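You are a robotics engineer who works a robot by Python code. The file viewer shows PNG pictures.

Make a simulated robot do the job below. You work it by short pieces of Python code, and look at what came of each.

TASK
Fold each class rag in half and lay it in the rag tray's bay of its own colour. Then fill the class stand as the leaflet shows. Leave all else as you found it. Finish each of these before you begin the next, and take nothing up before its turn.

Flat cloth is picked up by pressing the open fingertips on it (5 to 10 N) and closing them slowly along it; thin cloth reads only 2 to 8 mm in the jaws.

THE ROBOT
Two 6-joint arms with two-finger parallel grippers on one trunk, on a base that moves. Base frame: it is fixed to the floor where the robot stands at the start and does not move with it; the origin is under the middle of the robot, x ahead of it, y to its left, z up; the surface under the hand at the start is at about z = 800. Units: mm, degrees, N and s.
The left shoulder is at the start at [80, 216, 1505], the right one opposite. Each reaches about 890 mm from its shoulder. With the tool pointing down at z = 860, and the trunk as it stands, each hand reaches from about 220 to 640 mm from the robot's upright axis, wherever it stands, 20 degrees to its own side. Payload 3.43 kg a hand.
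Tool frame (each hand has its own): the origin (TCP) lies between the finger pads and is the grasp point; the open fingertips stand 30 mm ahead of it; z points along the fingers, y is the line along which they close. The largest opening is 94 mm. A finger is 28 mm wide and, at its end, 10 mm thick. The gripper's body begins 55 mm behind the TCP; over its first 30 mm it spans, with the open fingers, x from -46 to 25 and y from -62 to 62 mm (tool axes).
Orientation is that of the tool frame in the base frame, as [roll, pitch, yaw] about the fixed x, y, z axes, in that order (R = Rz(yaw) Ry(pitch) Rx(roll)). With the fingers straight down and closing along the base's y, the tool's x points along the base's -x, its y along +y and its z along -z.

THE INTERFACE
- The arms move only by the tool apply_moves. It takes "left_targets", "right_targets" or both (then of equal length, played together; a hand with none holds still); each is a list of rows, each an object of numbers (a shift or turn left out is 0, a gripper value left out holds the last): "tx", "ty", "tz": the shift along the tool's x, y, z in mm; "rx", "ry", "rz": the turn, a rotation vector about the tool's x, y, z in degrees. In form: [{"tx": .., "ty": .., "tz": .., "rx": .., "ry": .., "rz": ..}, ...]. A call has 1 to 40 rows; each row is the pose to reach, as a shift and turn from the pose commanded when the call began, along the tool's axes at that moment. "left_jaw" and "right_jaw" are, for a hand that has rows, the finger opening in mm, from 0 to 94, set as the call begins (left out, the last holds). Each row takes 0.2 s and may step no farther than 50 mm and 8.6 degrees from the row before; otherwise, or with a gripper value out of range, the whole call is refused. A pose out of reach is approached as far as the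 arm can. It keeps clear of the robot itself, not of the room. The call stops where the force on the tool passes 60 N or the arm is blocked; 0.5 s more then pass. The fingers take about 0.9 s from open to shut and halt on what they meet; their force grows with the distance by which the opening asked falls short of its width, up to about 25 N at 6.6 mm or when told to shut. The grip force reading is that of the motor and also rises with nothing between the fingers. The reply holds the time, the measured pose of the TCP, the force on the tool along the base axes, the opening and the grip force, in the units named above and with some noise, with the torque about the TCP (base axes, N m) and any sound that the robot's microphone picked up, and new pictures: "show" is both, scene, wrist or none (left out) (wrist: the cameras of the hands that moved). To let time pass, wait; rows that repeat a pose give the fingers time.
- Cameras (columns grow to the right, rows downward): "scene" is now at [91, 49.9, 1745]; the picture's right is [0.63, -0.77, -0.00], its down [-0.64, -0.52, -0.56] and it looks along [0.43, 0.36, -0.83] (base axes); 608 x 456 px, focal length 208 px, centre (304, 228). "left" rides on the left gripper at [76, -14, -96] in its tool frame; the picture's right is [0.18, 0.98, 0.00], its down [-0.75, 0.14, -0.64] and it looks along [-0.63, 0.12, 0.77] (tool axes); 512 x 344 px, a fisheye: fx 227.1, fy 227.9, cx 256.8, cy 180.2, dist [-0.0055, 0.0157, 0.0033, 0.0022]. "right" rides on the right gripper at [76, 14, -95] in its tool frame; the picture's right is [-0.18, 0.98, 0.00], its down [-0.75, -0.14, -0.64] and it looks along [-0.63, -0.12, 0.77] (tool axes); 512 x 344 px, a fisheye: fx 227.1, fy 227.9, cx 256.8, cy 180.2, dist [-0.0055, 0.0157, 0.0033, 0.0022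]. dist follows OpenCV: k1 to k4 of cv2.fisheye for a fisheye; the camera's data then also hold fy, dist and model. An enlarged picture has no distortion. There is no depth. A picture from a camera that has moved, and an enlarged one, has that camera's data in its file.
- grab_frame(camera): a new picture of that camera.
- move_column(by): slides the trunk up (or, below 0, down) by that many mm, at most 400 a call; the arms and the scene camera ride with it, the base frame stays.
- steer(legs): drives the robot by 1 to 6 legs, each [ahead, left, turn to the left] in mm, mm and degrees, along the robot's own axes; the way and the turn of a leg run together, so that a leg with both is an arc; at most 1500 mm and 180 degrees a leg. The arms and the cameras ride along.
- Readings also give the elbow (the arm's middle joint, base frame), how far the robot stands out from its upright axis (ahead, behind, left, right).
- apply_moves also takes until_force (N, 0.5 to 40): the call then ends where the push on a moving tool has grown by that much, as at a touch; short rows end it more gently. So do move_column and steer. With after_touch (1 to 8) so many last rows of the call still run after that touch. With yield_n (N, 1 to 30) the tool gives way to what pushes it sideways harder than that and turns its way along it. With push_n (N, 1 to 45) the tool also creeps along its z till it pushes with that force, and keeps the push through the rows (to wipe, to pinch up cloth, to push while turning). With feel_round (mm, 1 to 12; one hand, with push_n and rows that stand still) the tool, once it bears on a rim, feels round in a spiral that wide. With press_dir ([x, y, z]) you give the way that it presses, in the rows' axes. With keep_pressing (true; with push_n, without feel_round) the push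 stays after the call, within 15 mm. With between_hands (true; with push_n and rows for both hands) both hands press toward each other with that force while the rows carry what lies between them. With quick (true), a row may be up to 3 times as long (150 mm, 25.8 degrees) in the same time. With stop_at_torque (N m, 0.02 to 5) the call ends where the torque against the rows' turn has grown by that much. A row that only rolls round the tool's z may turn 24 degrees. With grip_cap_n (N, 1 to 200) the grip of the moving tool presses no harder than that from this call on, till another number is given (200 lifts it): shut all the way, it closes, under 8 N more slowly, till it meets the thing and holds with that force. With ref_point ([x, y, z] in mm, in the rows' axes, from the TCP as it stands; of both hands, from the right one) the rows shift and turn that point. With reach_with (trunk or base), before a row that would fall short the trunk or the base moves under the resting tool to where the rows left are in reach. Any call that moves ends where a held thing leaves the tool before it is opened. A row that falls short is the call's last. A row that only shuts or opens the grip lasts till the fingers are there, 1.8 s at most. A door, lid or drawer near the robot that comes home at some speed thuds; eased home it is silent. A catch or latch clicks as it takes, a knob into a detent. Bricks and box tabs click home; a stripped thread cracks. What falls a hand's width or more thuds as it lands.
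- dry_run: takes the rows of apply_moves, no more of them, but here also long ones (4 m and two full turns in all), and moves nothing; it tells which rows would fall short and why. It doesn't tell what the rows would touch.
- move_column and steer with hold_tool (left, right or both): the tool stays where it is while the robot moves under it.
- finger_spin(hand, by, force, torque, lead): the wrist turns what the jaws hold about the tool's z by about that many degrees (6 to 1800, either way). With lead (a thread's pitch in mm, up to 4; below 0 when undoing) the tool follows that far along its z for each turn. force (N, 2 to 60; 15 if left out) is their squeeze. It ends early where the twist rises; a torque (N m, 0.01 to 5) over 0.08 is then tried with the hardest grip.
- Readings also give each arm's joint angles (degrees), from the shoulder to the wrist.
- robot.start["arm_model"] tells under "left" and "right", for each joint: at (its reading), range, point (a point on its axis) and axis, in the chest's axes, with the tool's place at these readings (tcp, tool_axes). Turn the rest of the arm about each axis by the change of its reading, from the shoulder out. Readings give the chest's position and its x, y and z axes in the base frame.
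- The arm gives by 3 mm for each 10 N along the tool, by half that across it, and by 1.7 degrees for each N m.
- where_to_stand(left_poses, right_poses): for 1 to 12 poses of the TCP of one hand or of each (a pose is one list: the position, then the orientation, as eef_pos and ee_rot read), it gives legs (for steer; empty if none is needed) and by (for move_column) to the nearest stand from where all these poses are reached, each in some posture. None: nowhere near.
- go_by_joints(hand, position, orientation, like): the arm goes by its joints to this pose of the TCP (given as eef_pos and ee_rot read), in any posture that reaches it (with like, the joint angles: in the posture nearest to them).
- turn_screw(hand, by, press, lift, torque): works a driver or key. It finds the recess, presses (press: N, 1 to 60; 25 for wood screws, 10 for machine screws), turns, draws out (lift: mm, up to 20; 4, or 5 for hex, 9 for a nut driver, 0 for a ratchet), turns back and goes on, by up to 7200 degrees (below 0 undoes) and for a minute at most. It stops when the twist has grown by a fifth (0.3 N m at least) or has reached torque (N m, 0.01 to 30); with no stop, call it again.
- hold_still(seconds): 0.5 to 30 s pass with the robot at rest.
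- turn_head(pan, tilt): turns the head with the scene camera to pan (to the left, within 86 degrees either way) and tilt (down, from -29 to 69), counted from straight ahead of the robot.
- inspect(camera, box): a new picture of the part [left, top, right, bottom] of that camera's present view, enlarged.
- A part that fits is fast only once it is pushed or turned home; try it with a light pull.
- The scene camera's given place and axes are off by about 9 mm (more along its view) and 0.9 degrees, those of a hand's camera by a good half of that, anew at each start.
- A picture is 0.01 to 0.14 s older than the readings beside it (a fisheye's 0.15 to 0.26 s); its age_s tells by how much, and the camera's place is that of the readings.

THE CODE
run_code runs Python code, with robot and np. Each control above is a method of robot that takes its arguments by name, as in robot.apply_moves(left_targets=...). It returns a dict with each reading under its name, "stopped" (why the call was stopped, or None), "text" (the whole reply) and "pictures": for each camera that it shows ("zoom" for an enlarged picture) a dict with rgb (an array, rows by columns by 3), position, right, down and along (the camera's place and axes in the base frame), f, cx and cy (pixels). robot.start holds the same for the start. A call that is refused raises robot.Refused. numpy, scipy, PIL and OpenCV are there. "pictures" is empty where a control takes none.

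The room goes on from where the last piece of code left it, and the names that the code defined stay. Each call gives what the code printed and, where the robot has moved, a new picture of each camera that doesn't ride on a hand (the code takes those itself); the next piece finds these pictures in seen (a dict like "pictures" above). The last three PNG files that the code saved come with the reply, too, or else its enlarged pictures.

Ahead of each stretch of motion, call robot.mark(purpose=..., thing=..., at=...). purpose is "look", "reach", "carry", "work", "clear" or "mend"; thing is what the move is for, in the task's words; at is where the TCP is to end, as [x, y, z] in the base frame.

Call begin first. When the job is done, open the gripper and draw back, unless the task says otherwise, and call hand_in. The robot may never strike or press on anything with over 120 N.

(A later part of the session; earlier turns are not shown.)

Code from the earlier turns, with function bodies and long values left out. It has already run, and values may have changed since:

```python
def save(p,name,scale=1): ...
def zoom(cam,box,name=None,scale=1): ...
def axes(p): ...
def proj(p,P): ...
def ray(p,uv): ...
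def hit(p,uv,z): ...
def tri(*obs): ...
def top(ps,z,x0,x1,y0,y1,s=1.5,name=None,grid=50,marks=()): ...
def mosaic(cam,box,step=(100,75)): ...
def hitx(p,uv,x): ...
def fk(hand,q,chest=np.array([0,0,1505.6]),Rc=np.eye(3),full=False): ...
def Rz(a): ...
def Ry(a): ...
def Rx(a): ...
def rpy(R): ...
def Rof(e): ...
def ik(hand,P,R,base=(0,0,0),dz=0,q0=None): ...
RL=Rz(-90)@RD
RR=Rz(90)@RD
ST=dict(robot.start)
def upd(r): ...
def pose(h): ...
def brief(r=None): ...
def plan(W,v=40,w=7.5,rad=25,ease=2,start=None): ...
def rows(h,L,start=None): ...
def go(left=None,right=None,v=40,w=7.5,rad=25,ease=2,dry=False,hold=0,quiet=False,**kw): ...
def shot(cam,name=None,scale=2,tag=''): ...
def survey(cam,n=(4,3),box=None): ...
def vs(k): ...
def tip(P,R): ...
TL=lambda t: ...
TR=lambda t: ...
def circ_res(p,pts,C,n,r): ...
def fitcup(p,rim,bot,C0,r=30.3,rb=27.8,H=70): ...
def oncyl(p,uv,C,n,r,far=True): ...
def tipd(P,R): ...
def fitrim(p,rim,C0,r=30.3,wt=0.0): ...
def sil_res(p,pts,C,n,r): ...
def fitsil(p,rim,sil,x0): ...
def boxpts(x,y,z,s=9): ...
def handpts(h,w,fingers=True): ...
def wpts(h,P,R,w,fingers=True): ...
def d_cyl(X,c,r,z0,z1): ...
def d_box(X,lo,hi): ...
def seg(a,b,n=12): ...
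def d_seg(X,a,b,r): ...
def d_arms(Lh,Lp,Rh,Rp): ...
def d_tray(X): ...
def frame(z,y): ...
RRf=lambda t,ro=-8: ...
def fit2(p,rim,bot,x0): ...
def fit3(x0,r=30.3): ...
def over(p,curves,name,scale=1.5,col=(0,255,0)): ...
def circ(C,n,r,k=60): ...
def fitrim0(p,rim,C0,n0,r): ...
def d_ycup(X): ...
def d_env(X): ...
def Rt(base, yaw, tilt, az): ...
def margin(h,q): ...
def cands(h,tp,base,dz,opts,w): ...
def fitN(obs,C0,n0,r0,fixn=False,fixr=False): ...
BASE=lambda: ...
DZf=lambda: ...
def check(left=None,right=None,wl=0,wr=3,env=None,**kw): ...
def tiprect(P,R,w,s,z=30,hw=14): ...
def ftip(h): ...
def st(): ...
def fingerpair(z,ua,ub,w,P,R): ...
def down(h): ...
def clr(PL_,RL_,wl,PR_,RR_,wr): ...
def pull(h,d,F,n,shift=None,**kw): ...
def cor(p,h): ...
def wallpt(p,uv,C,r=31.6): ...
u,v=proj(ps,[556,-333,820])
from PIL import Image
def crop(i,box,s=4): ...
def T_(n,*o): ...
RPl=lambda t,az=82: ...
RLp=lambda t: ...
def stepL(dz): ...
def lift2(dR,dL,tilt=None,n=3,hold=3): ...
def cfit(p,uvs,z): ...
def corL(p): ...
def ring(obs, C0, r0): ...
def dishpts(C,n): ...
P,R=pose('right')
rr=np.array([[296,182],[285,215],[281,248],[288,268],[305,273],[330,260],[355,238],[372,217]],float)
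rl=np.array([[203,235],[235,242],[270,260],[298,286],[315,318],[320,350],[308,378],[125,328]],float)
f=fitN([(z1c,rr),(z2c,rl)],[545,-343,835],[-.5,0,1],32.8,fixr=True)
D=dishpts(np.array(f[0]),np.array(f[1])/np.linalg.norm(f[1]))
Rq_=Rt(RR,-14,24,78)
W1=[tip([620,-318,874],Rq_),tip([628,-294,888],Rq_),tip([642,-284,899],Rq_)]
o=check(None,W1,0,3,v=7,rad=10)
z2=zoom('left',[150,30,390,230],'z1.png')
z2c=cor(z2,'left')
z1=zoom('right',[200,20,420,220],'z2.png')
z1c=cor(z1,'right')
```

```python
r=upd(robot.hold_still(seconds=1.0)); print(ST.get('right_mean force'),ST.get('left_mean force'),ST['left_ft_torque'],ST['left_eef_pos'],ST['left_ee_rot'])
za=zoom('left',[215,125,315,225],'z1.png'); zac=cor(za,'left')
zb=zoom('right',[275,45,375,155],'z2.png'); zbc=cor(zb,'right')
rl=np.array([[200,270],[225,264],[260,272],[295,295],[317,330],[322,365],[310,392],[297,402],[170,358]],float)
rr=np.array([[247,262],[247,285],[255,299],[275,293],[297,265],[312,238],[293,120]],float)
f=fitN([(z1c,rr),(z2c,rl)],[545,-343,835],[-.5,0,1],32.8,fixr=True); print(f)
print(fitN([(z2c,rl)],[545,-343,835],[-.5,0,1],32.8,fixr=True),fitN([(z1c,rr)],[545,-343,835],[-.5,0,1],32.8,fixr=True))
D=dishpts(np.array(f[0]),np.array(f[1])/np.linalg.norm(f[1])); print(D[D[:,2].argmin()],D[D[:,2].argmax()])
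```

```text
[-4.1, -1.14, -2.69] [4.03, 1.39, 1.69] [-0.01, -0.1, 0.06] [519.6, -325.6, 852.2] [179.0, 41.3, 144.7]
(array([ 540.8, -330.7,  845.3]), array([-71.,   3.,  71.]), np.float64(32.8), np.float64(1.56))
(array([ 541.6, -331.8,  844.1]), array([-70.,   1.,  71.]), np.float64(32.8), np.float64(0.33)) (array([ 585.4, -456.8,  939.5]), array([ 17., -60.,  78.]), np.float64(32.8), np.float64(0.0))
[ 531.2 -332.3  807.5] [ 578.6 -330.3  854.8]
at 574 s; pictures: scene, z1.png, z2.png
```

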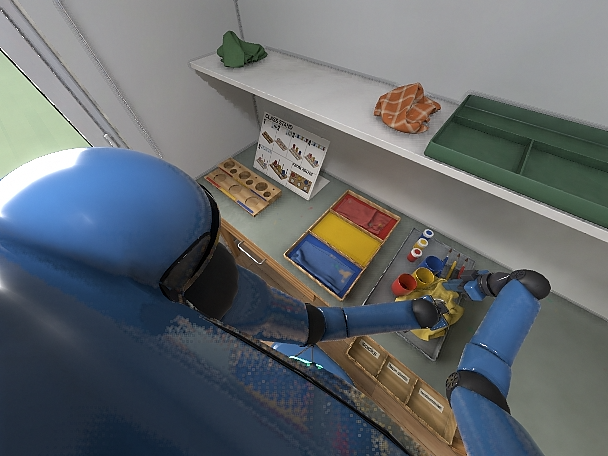

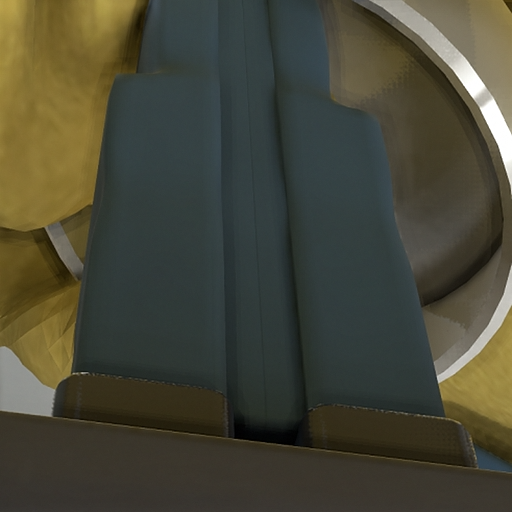

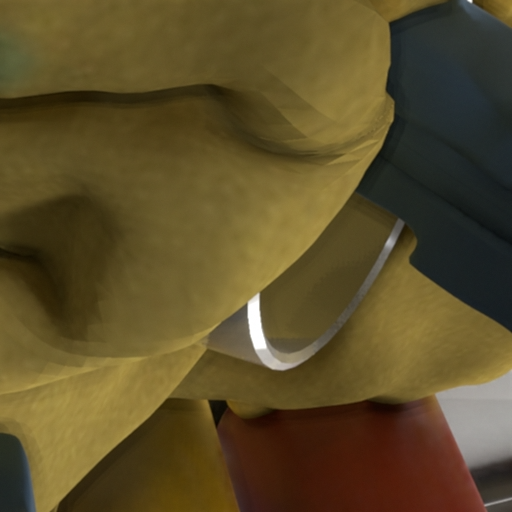

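```python
P,R=pose('right'); dvec=np.array([0.84,0.2,0.5]); dvec/=np.linalg.norm(dvec)
r=go(right=[(P-5*dvec,R)],v=3,quiet=True); st()
r=upd(robot.apply_moves(left_targets=[{}]*3,left_jaw=24)); st()
za=zoom('left',[180,80,340,230],'z3.png')
T=ftip('right')
W1=[tip(T+[12,2,7],R),tip(T+[28,4,17],R)]
o=check(None,W1,24,3,v=6,rad=6)
if o[:,1:3].min()>6:
    r=go(right=W1,v=6,rad=6,until_force=5,quiet=True); st()
z2=zoom('left',[150,30,390,230],'z1.png'); z2c=cor(z2,'left')
z1=zoom('right',[200,20,420,220],'z2.png'); z1c=cor(z1,'right')
```

```text
t 574.4 None | L tip [ 535.8 -337.2  828.9] F [3.0, 0.3, 1.3] w 0.0 | R tip [ 617.3 -314.5  873.2] F [-2.9, -0.4, -0.8] w 1.8
t 576.0 None | L tip [ 538.9 -335.8  831.1] F [5.7, 3.3, 3.0] w 20.8 | R tip [ 616.  -313.   873.8] F [-5.2, -2.2, -3.8] w 1.8
rows 8 min envL,envR,arms,-ikL,-ikR [19. 27. 37. -0. -0.] at [0 7 0 0 0]
t 577.4 stopped in row 4 (right hand): the force on the tool changed by as much as was asked; the commanded pose now lies on the row's line, as far along as the tool got | L tip [ 539.8 -336.6  832.3] F [2.9, 2.0, 1.1] w 21.2 | R tip [ 618.8 -314.   875.1] F [-2.2, -1.1, -1.0] w 1.8
at 577 s; pictures: scene, z3.png, z1.png, z2.png
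```

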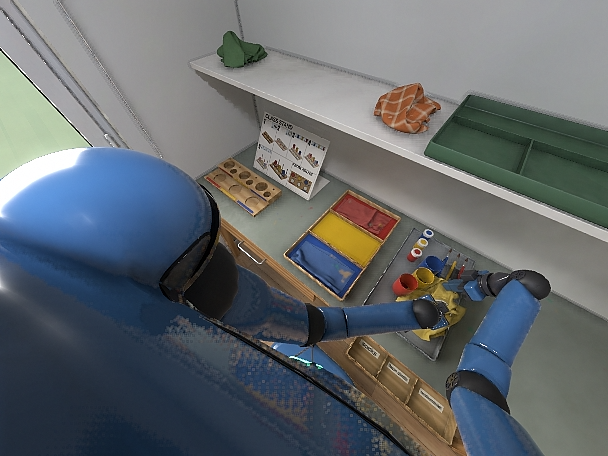

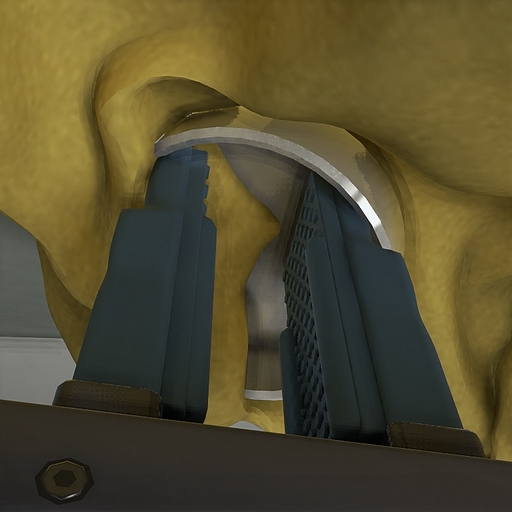

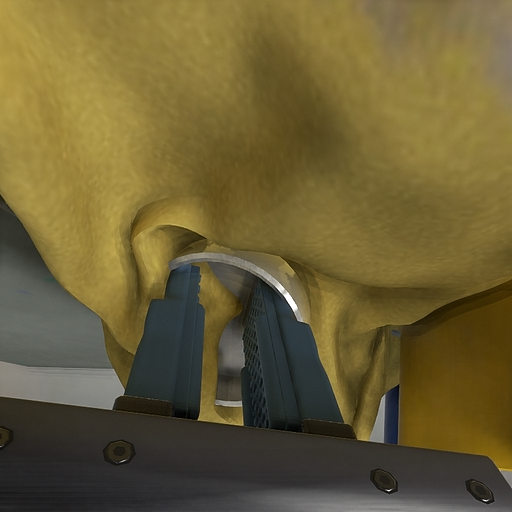

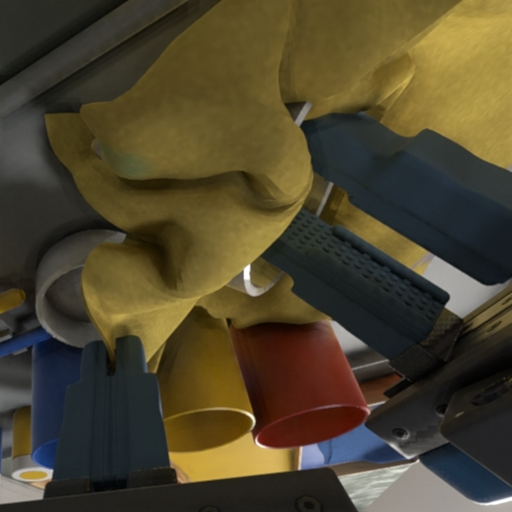

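```python
PL,RLm=pose('left'); PR,RRm=pose('right')
WL=[(PL+[-6,0,-1],RLm),(PL+[-20,-2,-3],RLm)]
WR=[(PR+[-18,-7,-12],RRm),(PR+[-36,-16,-26],RRm)]
o=check(WL,WR,21,3,v=7,rad=6)
robot.mark(purpose='mend',thing='yellow rag',at=[float(x) for x in WR[-1][0]])
if o[:,:3].min()>6:
    r=go(left=WL,right=WR,v=7,rad=6,left_jaw=14,quiet=True,hold=1); st()
z2=zoom('left',[170,70,350,230],'z1.png'); z2c=cor(z2,'left')
z1=zoom('right',[200,20,420,220],'z2.png'); z1c=cor(z1,'right')
z3=zoom('scene',[int(u-45),int(v-40),int(u+45),int(v+35)],'z3.png')
```

```text
rows 9 min envL,envR,arms,-ikL,-ikR [20. 41. 20. -0. -0.] at [0 0 8 6 1]
t 579.5 None | L tip [ 518.5 -339.5  829.8] F [0.7, 0.8, 2.6] w 13.5 | R tip [ 585.7 -329.7  849.9] F [0.2, 0.9, -0.9] w 1.8
at 580 s; pictures: scene, z1.png, z2.png, z3.png
```

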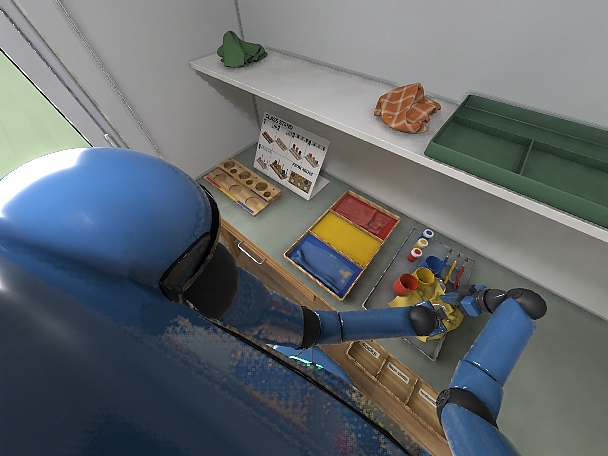

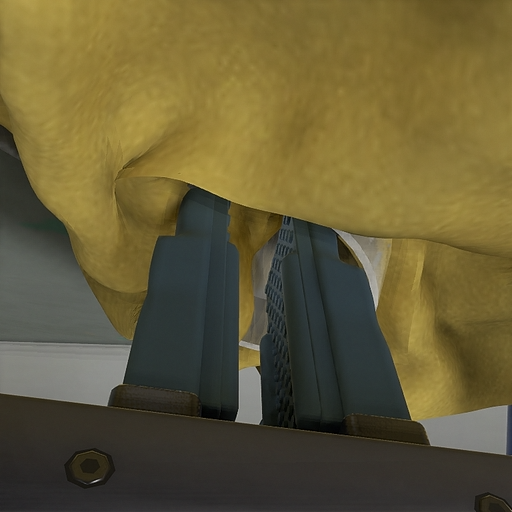

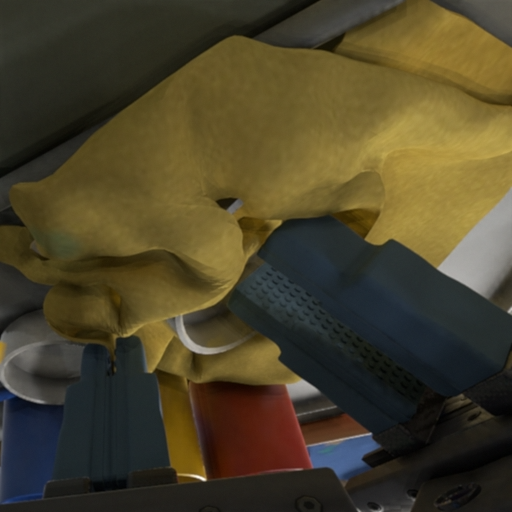

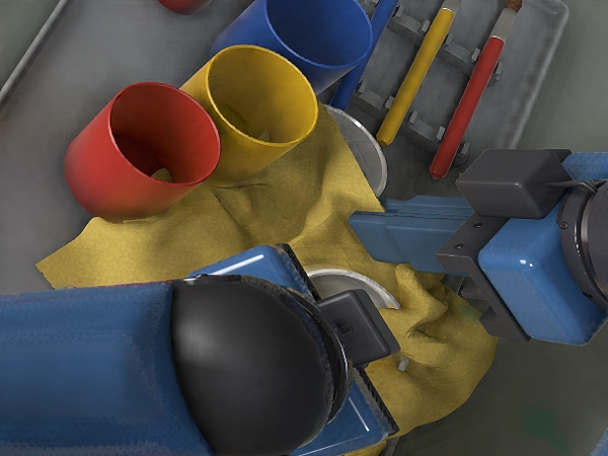

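```python
PL,RLm=pose('left')
RV=Rt(RL,55,27,-35)
WL=[(PL-14*RLm[:,2]+[0,0,6],RLm),tip([518,-322,872],RV)]
o=check(WL,None,14,3,v=10,rad=8)
robot.mark(purpose='mend',thing='yellow rag',at=[float(x) for x in WL[-1][0]])
if o[:,:3].min()>6:
    r=go(left=WL,v=10,rad=8,quiet=True,hold=1); st()
z2=zoom('left',[110,20,330,220],'z1.png'); z2c=cor(z2,'left')
z1=zoom('right',[200,20,420,220],'z2.png'); z1c=cor(z1,'right')
z3=zoom('scene',[int(u-45),int(v-40),int(u+45),int(v+35)],'z3.png')
```

```text
rows 8 min envL,envR,arms,-ikL,-ikR [32. 58. 15. -0. -0.] at [1 0 6 0 0]
t 581.6 None | L tip [ 517.9 -319.8  870.1] F [0.0, 0.4, -1.2] w 13.7 | R tip [ 585.9 -329.7  849.4] F [0.4, 0.1, -0.2] w 1.8
at 582 s; pictures: scene, z1.png, z2.png, z3.png
```

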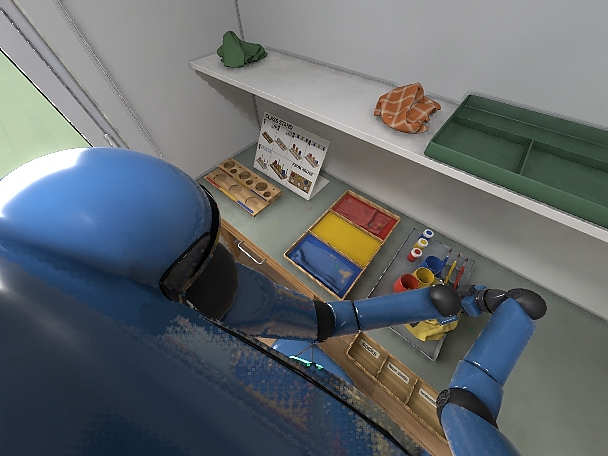

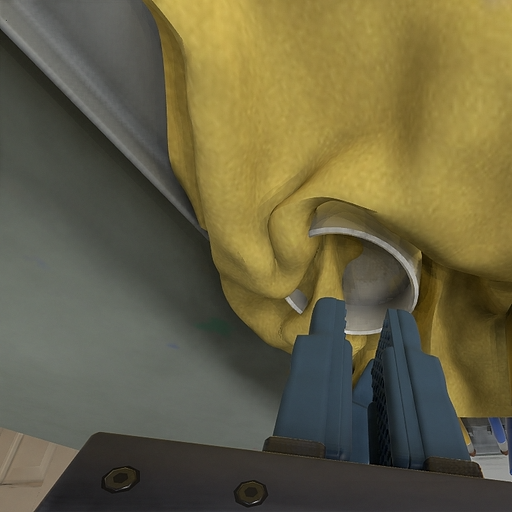

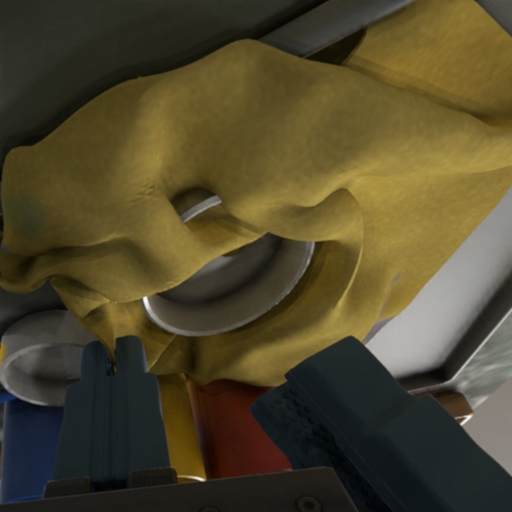

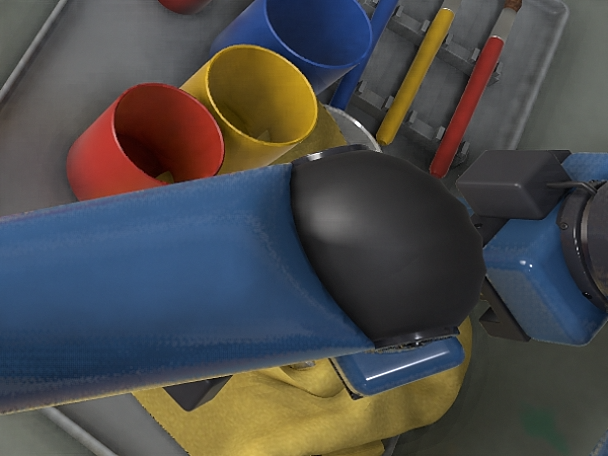

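```python
rl=np.array([[312,233],[340,230],[372,238],[400,256],[415,283],[412,305],[380,330],[350,332],[290,298],[300,310]],float)
rr=np.array([[146,298],[153,318],[180,332],[220,331],[260,316],[292,288],[308,260],[311,243],[182,218],[218,200]],float)
print(fitN([(z2c,rl)],[535,-340,825],[0,0,1],32.8,fixr=True),fitN([(z1c,rr)],[535,-340,825],[0,0,1],32.8,fixr=True))
f=fitN([(z1c,rr),(z2c,rl)],[535,-340,825],[0,0,1],32.8,fixr=True); print(f)
za=zoom('left',[200,85,320,185],'z1.png'); zac=cor(za,'left')
zb=zoom('right',[240,70,380,190],'z2.png'); zbc=cor(zb,'right')
a=top(z2c,810,460,620,-400,-260,s=5,grid=10,marks=[(f[0][0],f[0][1],34)]); b=top(z1c,810,460,620,-400,-260,s=5,grid=10,marks=[(f[0][0],f[0][1],34)])
W=Image.new('RGB',(1410,800)); W.paste(a,(0,0)); W.paste(b,(710,0)); W.save('t.png')
```

```text
(array([ 539.4, -340.7,  821.2]), array([ -8.,  -5., 100.]), np.float64(32.8), np.float64(0.29)) (array([ 535.5, -330.7,  822.8]), array([ -5.,  -7., 100.]), np.float64(32.8), np.float64(0.77))
(array([ 534.9, -336.7,  826.9]), array([ -5.,  -6., 100.]), np.float64(32.8), np.float64(2.67))
at 582 s; pictures: z1.png, z2.png, t.png
```

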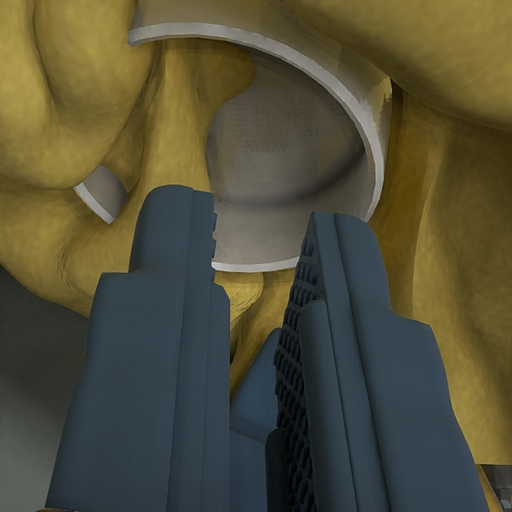

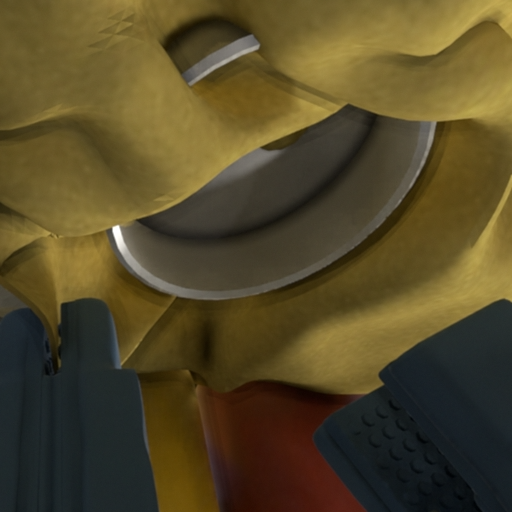

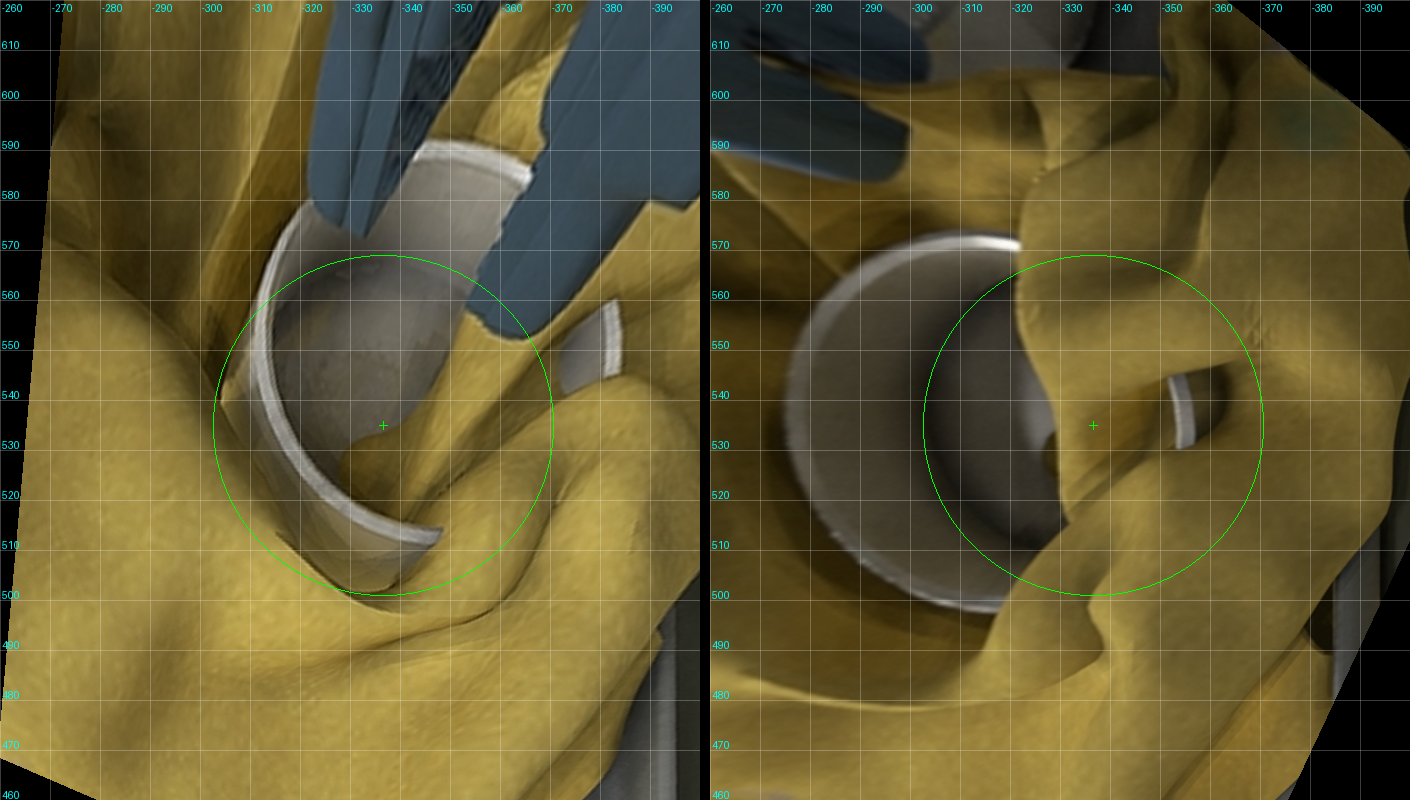

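```python
Cd=np.array([535,-337,0.]); a145=np.array([np.cos(np.radians(145)),np.sin(np.radians(145)),0])
RV=Rt(RL,55,24,-35)
PR,RRm=pose('right')
WL=[tip(Cd+26*a145+[0,0,845],RV),tip(Cd+26*a145+[0,0,836],RV)]
WR=[tip([598,-325,848],RRm),tip([604,-324,846],RRm)]
o=check(WL,WR,14,3,v=10,rad=6); print(clr(*tip(Cd+26*a145+[0,0,827],RV),14,*WR[-1],3))
robot.mark(purpose='mend',thing='yellow rag',at=[float(x) for x in WL[-1][0]])
if o[:,:3].min()>6:
    r=go(left=WL,right=WR,v=10,rad=6,quiet=True); st()
    r=go(left=[tip(Cd+26*a145+[0,0,822],RV)],v=3,until_force=5,quiet=True); st()
    P,R=pose('left'); r=go(left=[(P+[0,0,-1.5],R)],v=2,hold=1,quiet=True); st()
za=zoom('left',[180,90,340,220],'z1.png'); zac=cor(za,'left')
zb=zoom('right',[240,70,400,200],'z2.png'); zbc=cor(zb,'right')
```

```text
rows 6 min envL,envR,arms,-ikL,-ikR [27. 40. 12. -0. -0.] at [5 5 1 0 4]
{'ik': (0, 0), 'elbow': (73, 72), 'env': (22, 40), 'arms': 15, 'zmin': (821, 840)}
t 583.1 None | L tip [ 516.3 -323.6  837.7] F [0.7, 0.0, 0.3] w 13.7 | R tip [ 603.6 -322.9  846.6] F [-0.4, 0.4, -0.4] w 1.8
t 585.2 stopped in row 8 (left hand): the force on the tool changed by as much as was asked; the commanded pose now lies on the row's line, as far along as the tool got | L tip [ 512.8 -324.5  826.3] F [0.4, -0.3, 1.8] w 13.7 | R tip [ 603.5 -323.1  846.5] F [-0.2, 0.1, -0.5] w 1.8
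t 586.2 None | L tip [ 511.6 -321.8  825.2] F [0.1, -0.3, 4.9] w 13.5 | R tip [ 603.1 -323.   846.9] F [-0.5, -0.4, -0.3] w 1.8
at 586 s; pictures: scene, z1.png, z2.png
```

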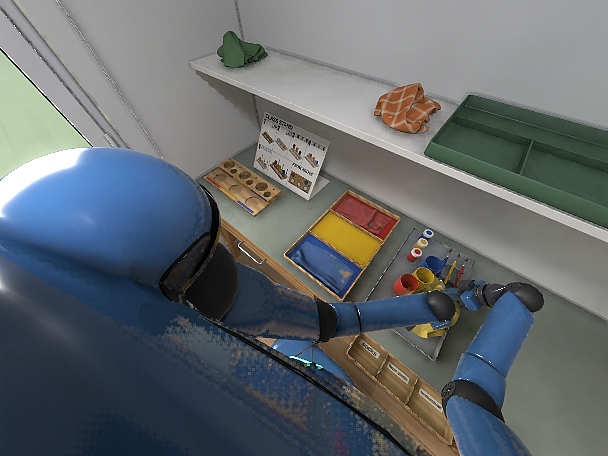

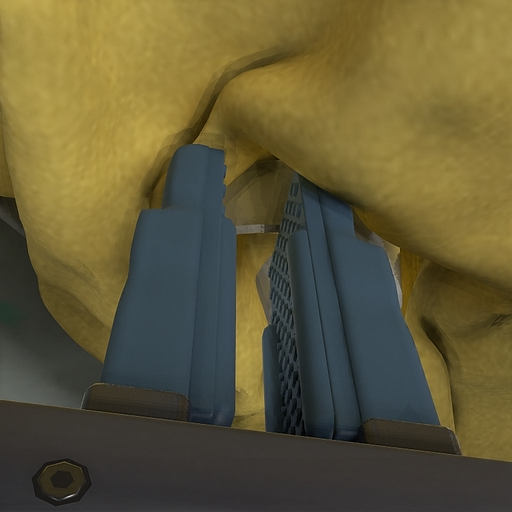

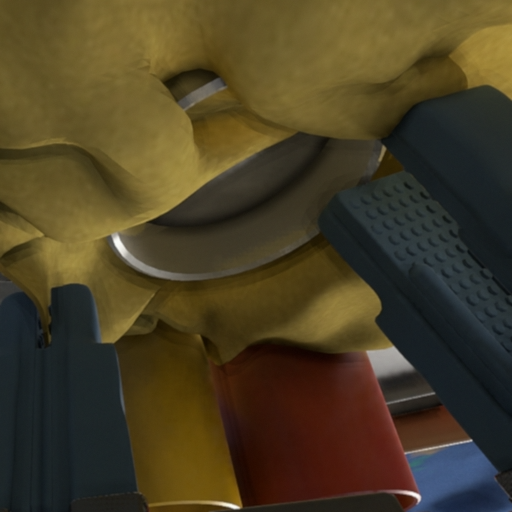

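```python
PR,RRm=pose('right')
W1=[tip([625,-316,844],RRm),tip([650,-309,844],RRm)]
o=check(None,W1,14,3,v=6,rad=6)
robot.mark(purpose='mend',thing='yellow rag',at=[float(x) for x in W1[-1][0]])
if o[:,1:3].min()>6:
    r=go(right=W1,v=6,rad=6,until_force=4,quiet=True); st()
za=zoom('left',[180,90,360,230],'z1.png'); zac=cor(za,'left')
zb=zoom('right',[240,60,440,210],'z2.png'); zbc=cor(zb,'right')
z3=zoom('scene',[int(u-45),int(v-40),int(u+45),int(v+35)],'z3.png')
```

```text
rows 11 min envL,envR,arms,-ikL,-ikR [21. 12. 17. -0. -0.] at [0 8 0 0 0]
t 588.9 None | L tip [ 512.1 -322.9  825.2] F [-0.8, 0.4, 0.5] w 13.8 | R tip [ 651.8 -309.5  844.2] F [-0.6, -0.2, -0.4] w 1.8
at 589 s; pictures: scene, z1.png, z2.png, z3.png
```

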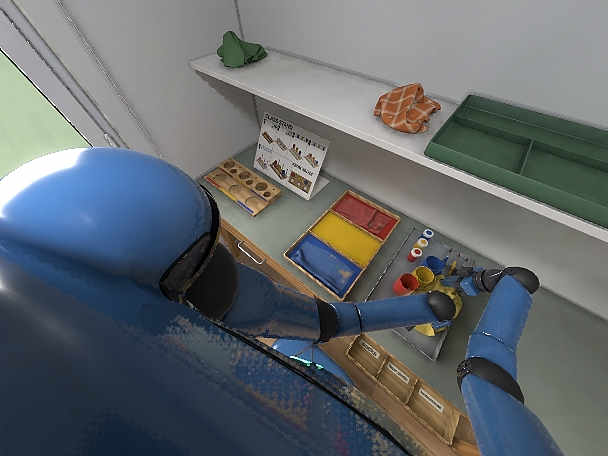

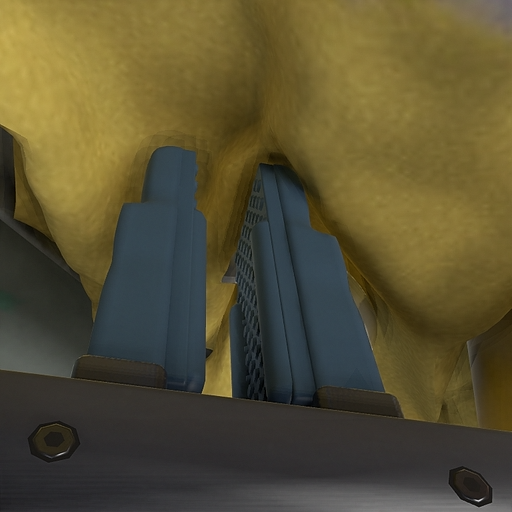

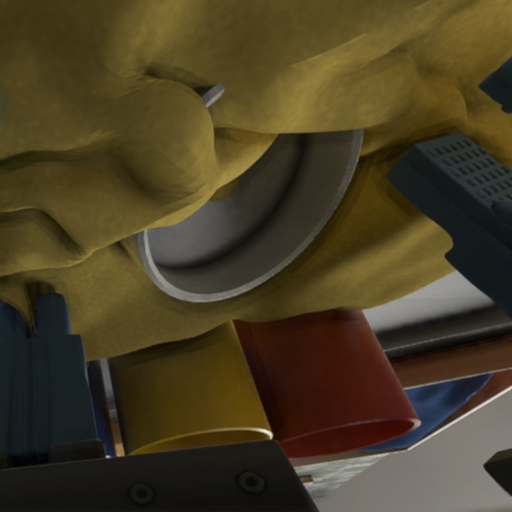

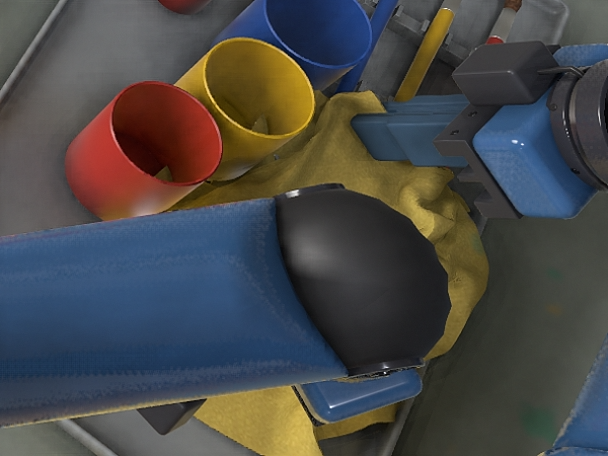

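```python
zc=zoom('right',[280,85,390,185],'z1.png'); zcc=cor(zc,'right')
rr=np.array([[143,235],[147,265],[170,290],[205,298],[250,288],[295,255],[332,210],[353,170],[359,135],[208,100],[220,89]],float)
print(fitN([(zbc,rr)],[555,-335,825],[0,0,1],32.8,fixr=True))
print(fitN([(zbc,rr)],[555,-335,825],[0,0,1],32.8,fixr=True,fixn=True))
a=top(zbc,808,480,680,-400,-260,s=4,grid=10,name='t.png')
```

```text
(array([ 575.1, -325.3,  833.8]), array([-29., -26.,  92.]), np.float64(32.8), np.float64(0.48))
(array([ 581.5, -330.8,  842.5]), array([  0.,   0., 100.]), np.float64(32.8), np.float64(8.01))
at 589 s; pictures: z1.png, t.png
```

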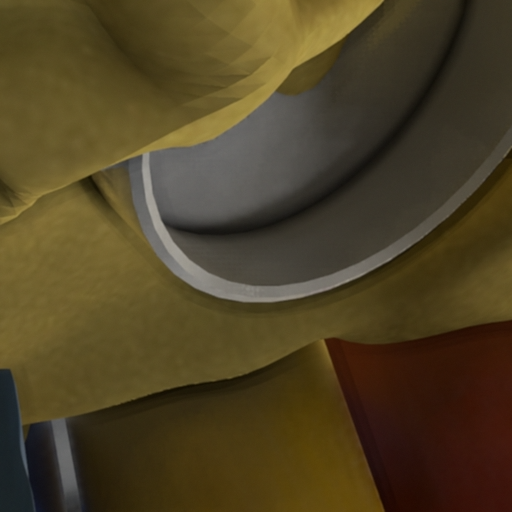

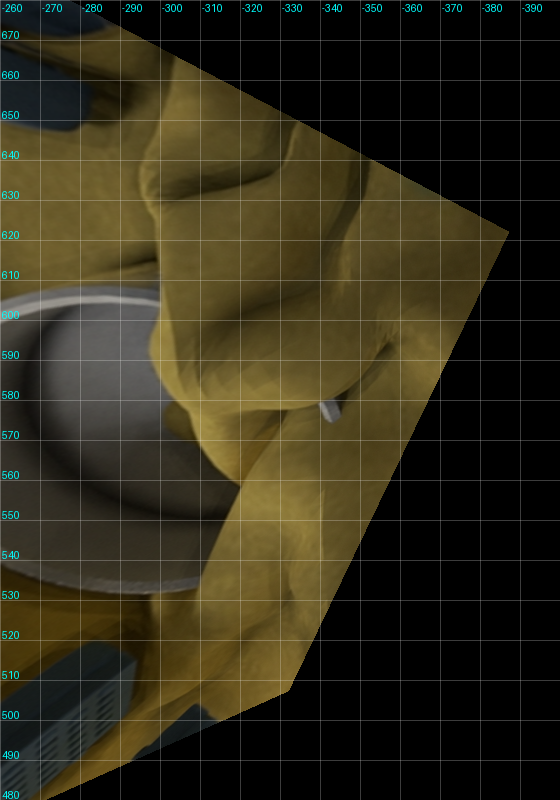

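```python
PL,RLm=pose('left')
RW2=Rt(RL,130,20,40)
WL=[(PL-24*RLm[:,2]+[0,0,6],RLm),tip([544,-308,862],RW2)]
o=check(WL,None,22,3,v=14,rad=10); print(clr(*tip([553,-302,826],RW2),22,*pose('right'),3))
robot.mark(purpose='mend',thing='yellow rag',at=[float(x) for x in WL[-1][0]])
if o[:,:3].min()>6:
    r=go(left=WL,v=14,rad=10,left_jaw=22,quiet=True); st()
za=zoom('left',[170,40,370,220],'z1.png'); zac=cor(za,'left')
zb=zoom('right',[240,60,440,210],'z2.png'); zbc=cor(zb,'right')
z3=zoom('scene',[int(u-45),int(v-40),int(u+45),int(v+35)],'z3.png')
```

```text
rows 14 min envL,envR,arms,-ikL,-ikR [ 24.  12. -61.  -0.  -0.] at [ 0  0 13 10  0]
{'ik': (0, 0), 'elbow': (33, 56), 'env': (38, 12), 'arms': -47, 'zmin': (821, 838)}
at 589 s; pictures: z1.png, z2.png, z3.png
```

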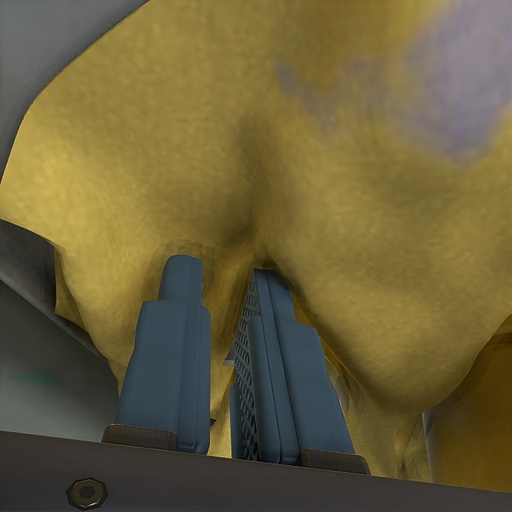

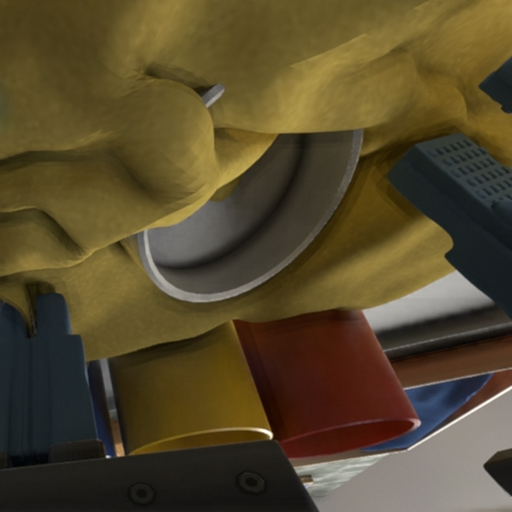

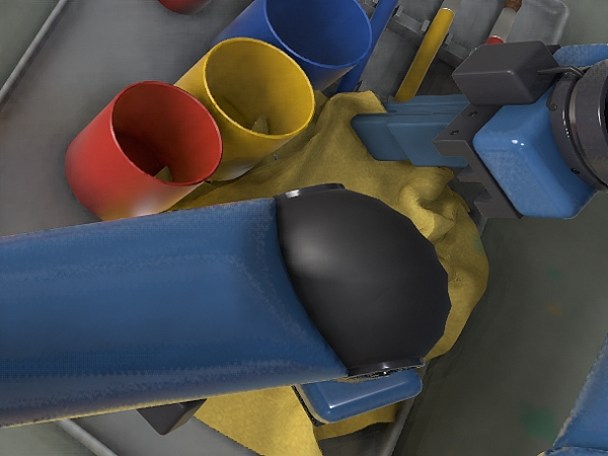

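```python
PL,RLm=pose('left'); PR,RRm=pose('right')
for tl in (36,42,48):
    RH3=Rt(RL,58,tl,-32)
    print(tl,clr(*tip([563,-320,834],RH3),0,PR,RRm,3),clr(*tip([563,-320,834],RH3),0,*tip([645,-282,925],RRm),3)['arms'],clr(*tip([552,-314,860],RH3),0,PR,RRm,3)['arms'])
RH3=Rt(RL,58,42,-32)
WL=[(PL-20*RLm[:,2]+[4,0,8],RLm),tip([548,-313,860],RH3)]
o=check(WL,None,10,3,v=14,rad=10)
robot.mark(purpose='mend',thing='yellow rag',at=[float(x) for x in WL[-1][0]])
if o[:,:3].min()>6:
    r=go(left=WL,v=14,rad=10,left_jaw=0,quiet=True); st()
za=zoom('left',[170,60,350,220],'z1.png'); zac=cor(za,'left')
zb=zoom('right',[240,60,440,210],'z2.png'); zbc=cor(zb,'right')
z3=zoom('scene',[int(u-45),int(v-40),int(u+45),int(v+35)],'z3.png')
```

```text
36 {'ik': (0, 0), 'elbow': (72, 56), 'env': (11, 12), 'arms': 30, 'zmin': (826, 838)} 50 46
42 {'ik': (0, 0), 'elbow': (74, 56), 'env': (3, 12), 'arms': 40, 'zmin': (825, 838)} 63 52
48 {'ik': (0, 0), 'elbow': (74, 56), 'env': (-1, 12), 'arms': 51, 'zmin': (824, 838)} 74 53
rows 7 min envL,envR,arms,-ikL,-ikR [21. 12. 29. -0. -0.] at [6 0 1 2 0]
t 590.6 None | L tip [ 550.3 -312.   860.2] F [0.7, -0.4, 0.0] w 0.2 | R tip [ 651.1 -310.4  843.4] F [-0.1, -0.2, 1.3] w 1.8
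at 591 s; pictures: scene, z1.png, z2.png, z3.png
```

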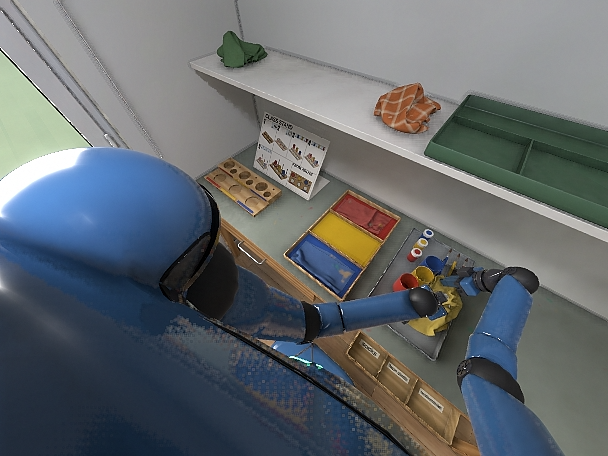

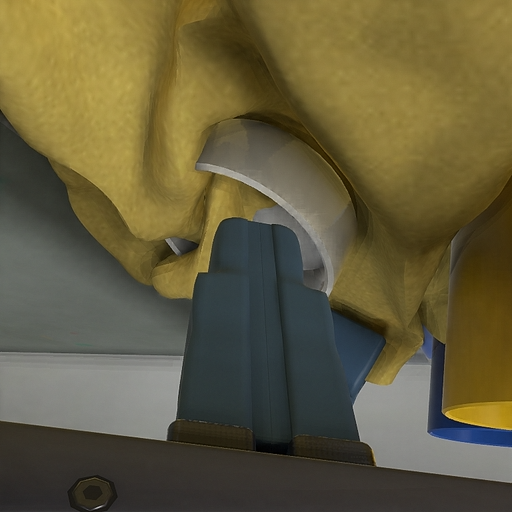

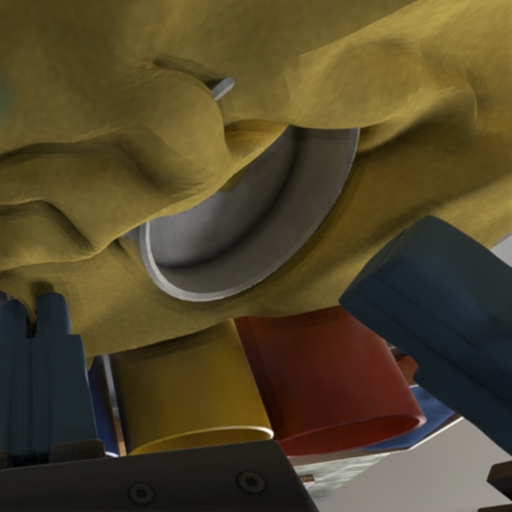

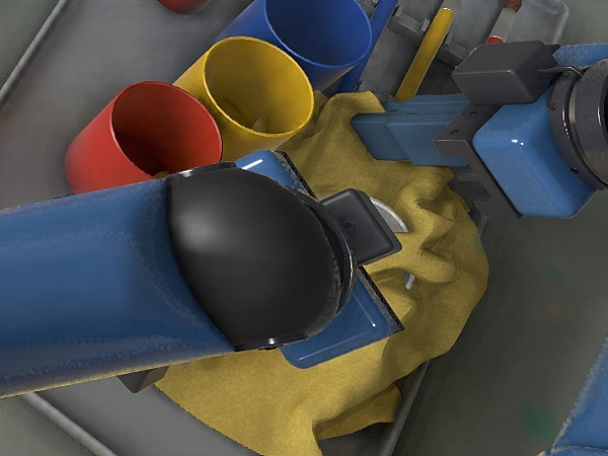

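```python
rr=np.array([[145,228],[147,262],[168,288],[205,297],[250,285],[295,252],[330,208],[351,168],[356,135],[215,93],[230,80]],float)
rl=np.array([[198,166],[230,172],[265,190],[300,218],[322,250],[328,280],[172,243],[180,252]],float)
f=fitN([(zbc,rr),(zac,rl)],[575,-325,834],[-.3,-.3,1],32.8,fixr=True); print(f)
print(fitN([(zac,rl)],[575,-325,834],[-.3,-.3,1],32.8,fixr=True))
C=np.array(f[0]); n=np.array(f[1])/np.linalg.norm(f[1])
def rimpt(C,n,az,r=32.8):
    a=np.array([np.cos(np.radians(az)),np.sin(np.radians(az)),0]); a[2]=-(a@n)/n[2]; return C+r*a/np.linalg.norm(a)
for az in (120,135,150,165,180): print(az,rimpt(C,n,az))
D=dishpts(C,n); print(D[D[:,2].argmin()],D[D[:,2].argmax()])
print('Y',cfit(z3,[(258,38),(205,65),(235,125),(290,133),(314,100),(300,60)],884),'R',cfit(z3,[(165,81),(112,115),(140,170),(200,175),(221,145),(205,97)],884))
```

```text
(array([ 576.9, -331.8,  837.8]), array([-30., -24.,  92.]), np.float64(32.8), np.float64(2.6))
(array([ 584.3, -334.7,  835.5]), array([-33., -23.,  91.]), np.float64(32.8), np.float64(0.21))
120 [ 560.5 -303.5  839.9]
135 [ 553.7 -308.6  836.3]
150 [ 548.8 -315.6  832.9]
165 [ 546.1 -323.6  829.9]
180 [ 545.7 -331.8  827.6]
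[ 560.3 -348.1  806.5] [ 605.5 -305.9  832.2]
Y (array([ 597.8, -257.4]), np.float64(32.3), np.float64(1.8)) R (array([ 536.4, -225.2]), np.float64(31.9), np.float64(2.6))
at 591 s; pictures: none, as the robot has not moved
```

```python
CRd=(541,-197); CYr=np.array([603,-229,886.])
RH3=Rt(RL,62,34,-28)
WL=[tip([563,-323,848],RH3),tip([566,-325,834.5],RH3)]
o=check(WL,None,0,3,v=6,rad=5)
robot.mark(purpose='mend',thing='yellow rag',at=[float(x) for x in WL[-1][0]])
PR,RRm=pose('right')
if o[:,:3].min()>4:
    r=go(left=WL,v=6,rad=5,until_force=2,quiet=True); st()
    if r['stopped'] is None:
        WR=[tip([652,-300,865],RRm),tip([648,-290,895],RRm),tip([646,-286,915],RRm)]
        o=check(None,WR,0,3,v=6,rad=8)
        if o[:,1:3].min()>4:
            r=go(right=WR,v=6,rad=8,until_force=5,quiet=True); st()
za=zoom('left',[170,60,350,220],'z1.png'); zac=cor(za,'left')
zb=zoom('right',[200,10,420,200],'z2.png'); zbc=cor(zb,'right')
z3=zoom('scene',[int(u-45),int(v-40),int(u+45),int(v+35)],'z3.png')
```

```text
rows 8 min envL,envR,arms,-ikL,-ikR [12. 12. 23. -0. -0.] at [7 0 7 7 0]
t 592.7 None | L tip [ 565.3 -325.9  833.7] F [-0.2, 0.7, 0.7] w 0.2 | R tip [ 651.1 -310.5  843.4] F [-1.2, -0.2, -0.4] w 1.8
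rows 15 min envL,envR,arms,-ikL,-ikR [12. 10. 22. -0. -0.] at [0 7 3 0 1]
t 596.5 None | L tip [ 565.1 -325.8  833.6] F [-0.2, -0.1, 0.1] w 0.2 | R tip [ 644.9 -286.6  915.5] F [-1.0, -0.2, -1.1] w 1.8
at 597 s; pictures: scene, z1.png, z2.png, z3.png
```

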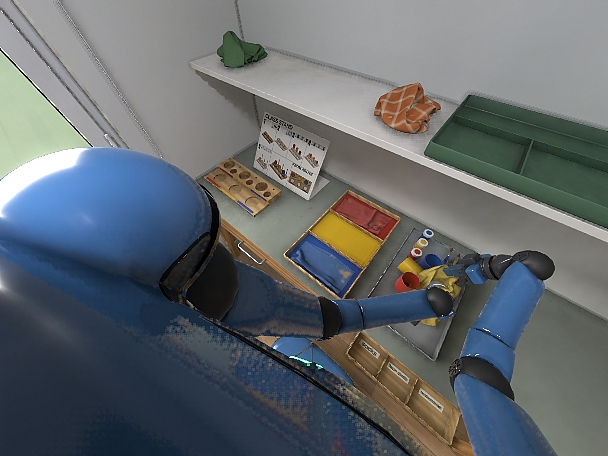

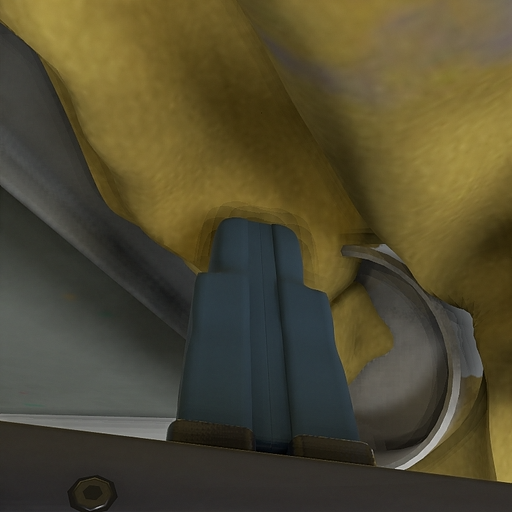

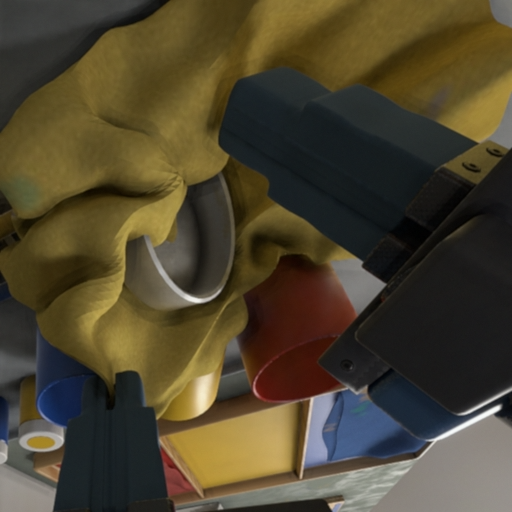

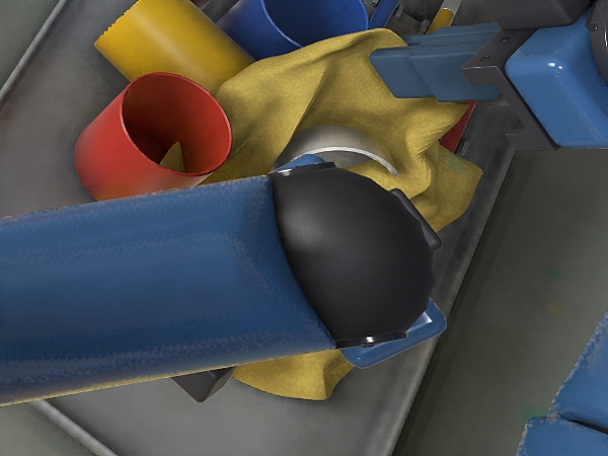

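```python
pl=shot('left','l.png',2); plc=cor(pl,'left'); pr=shot('right','r.png',2); prc=cor(pr,'right')
z3=zoom('scene',[int(u-50),int(v-65),int(u+30),int(v+5)],'z3.png')
rr=np.array([[147,240],[158,270],[178,293],[200,300],[222,285],[232,250],[230,210],[221,175]],float)
rl=np.array([[345,250],[375,256],[410,277],[438,310],[453,350],[453,395],[438,435],[410,463]],float)
f=fitN([(zbc,rr),(zac,rl)],[600,-295,850],[-.9,-.5,1],32.8,fixr=True); print(f)
C=np.array(f[0]); n=np.array(f[1])/np.linalg.norm(f[1]); D=dishpts(C,n); print(np.degrees(np.arccos(n[2])),D[D[:,2].argmin()],D[D[:,2].argmax()])
```

```text
(array([ 596.6, -305.5,  848.9]), array([-81., -39.,  44.]), np.float64(32.8), np.float64(3.26))
63.92134843621746 [ 598.9 -302.7  810. ] [ 626.7 -292.7  870.2]
at 598 s; pictures: l.png, r.png, z3.png
```

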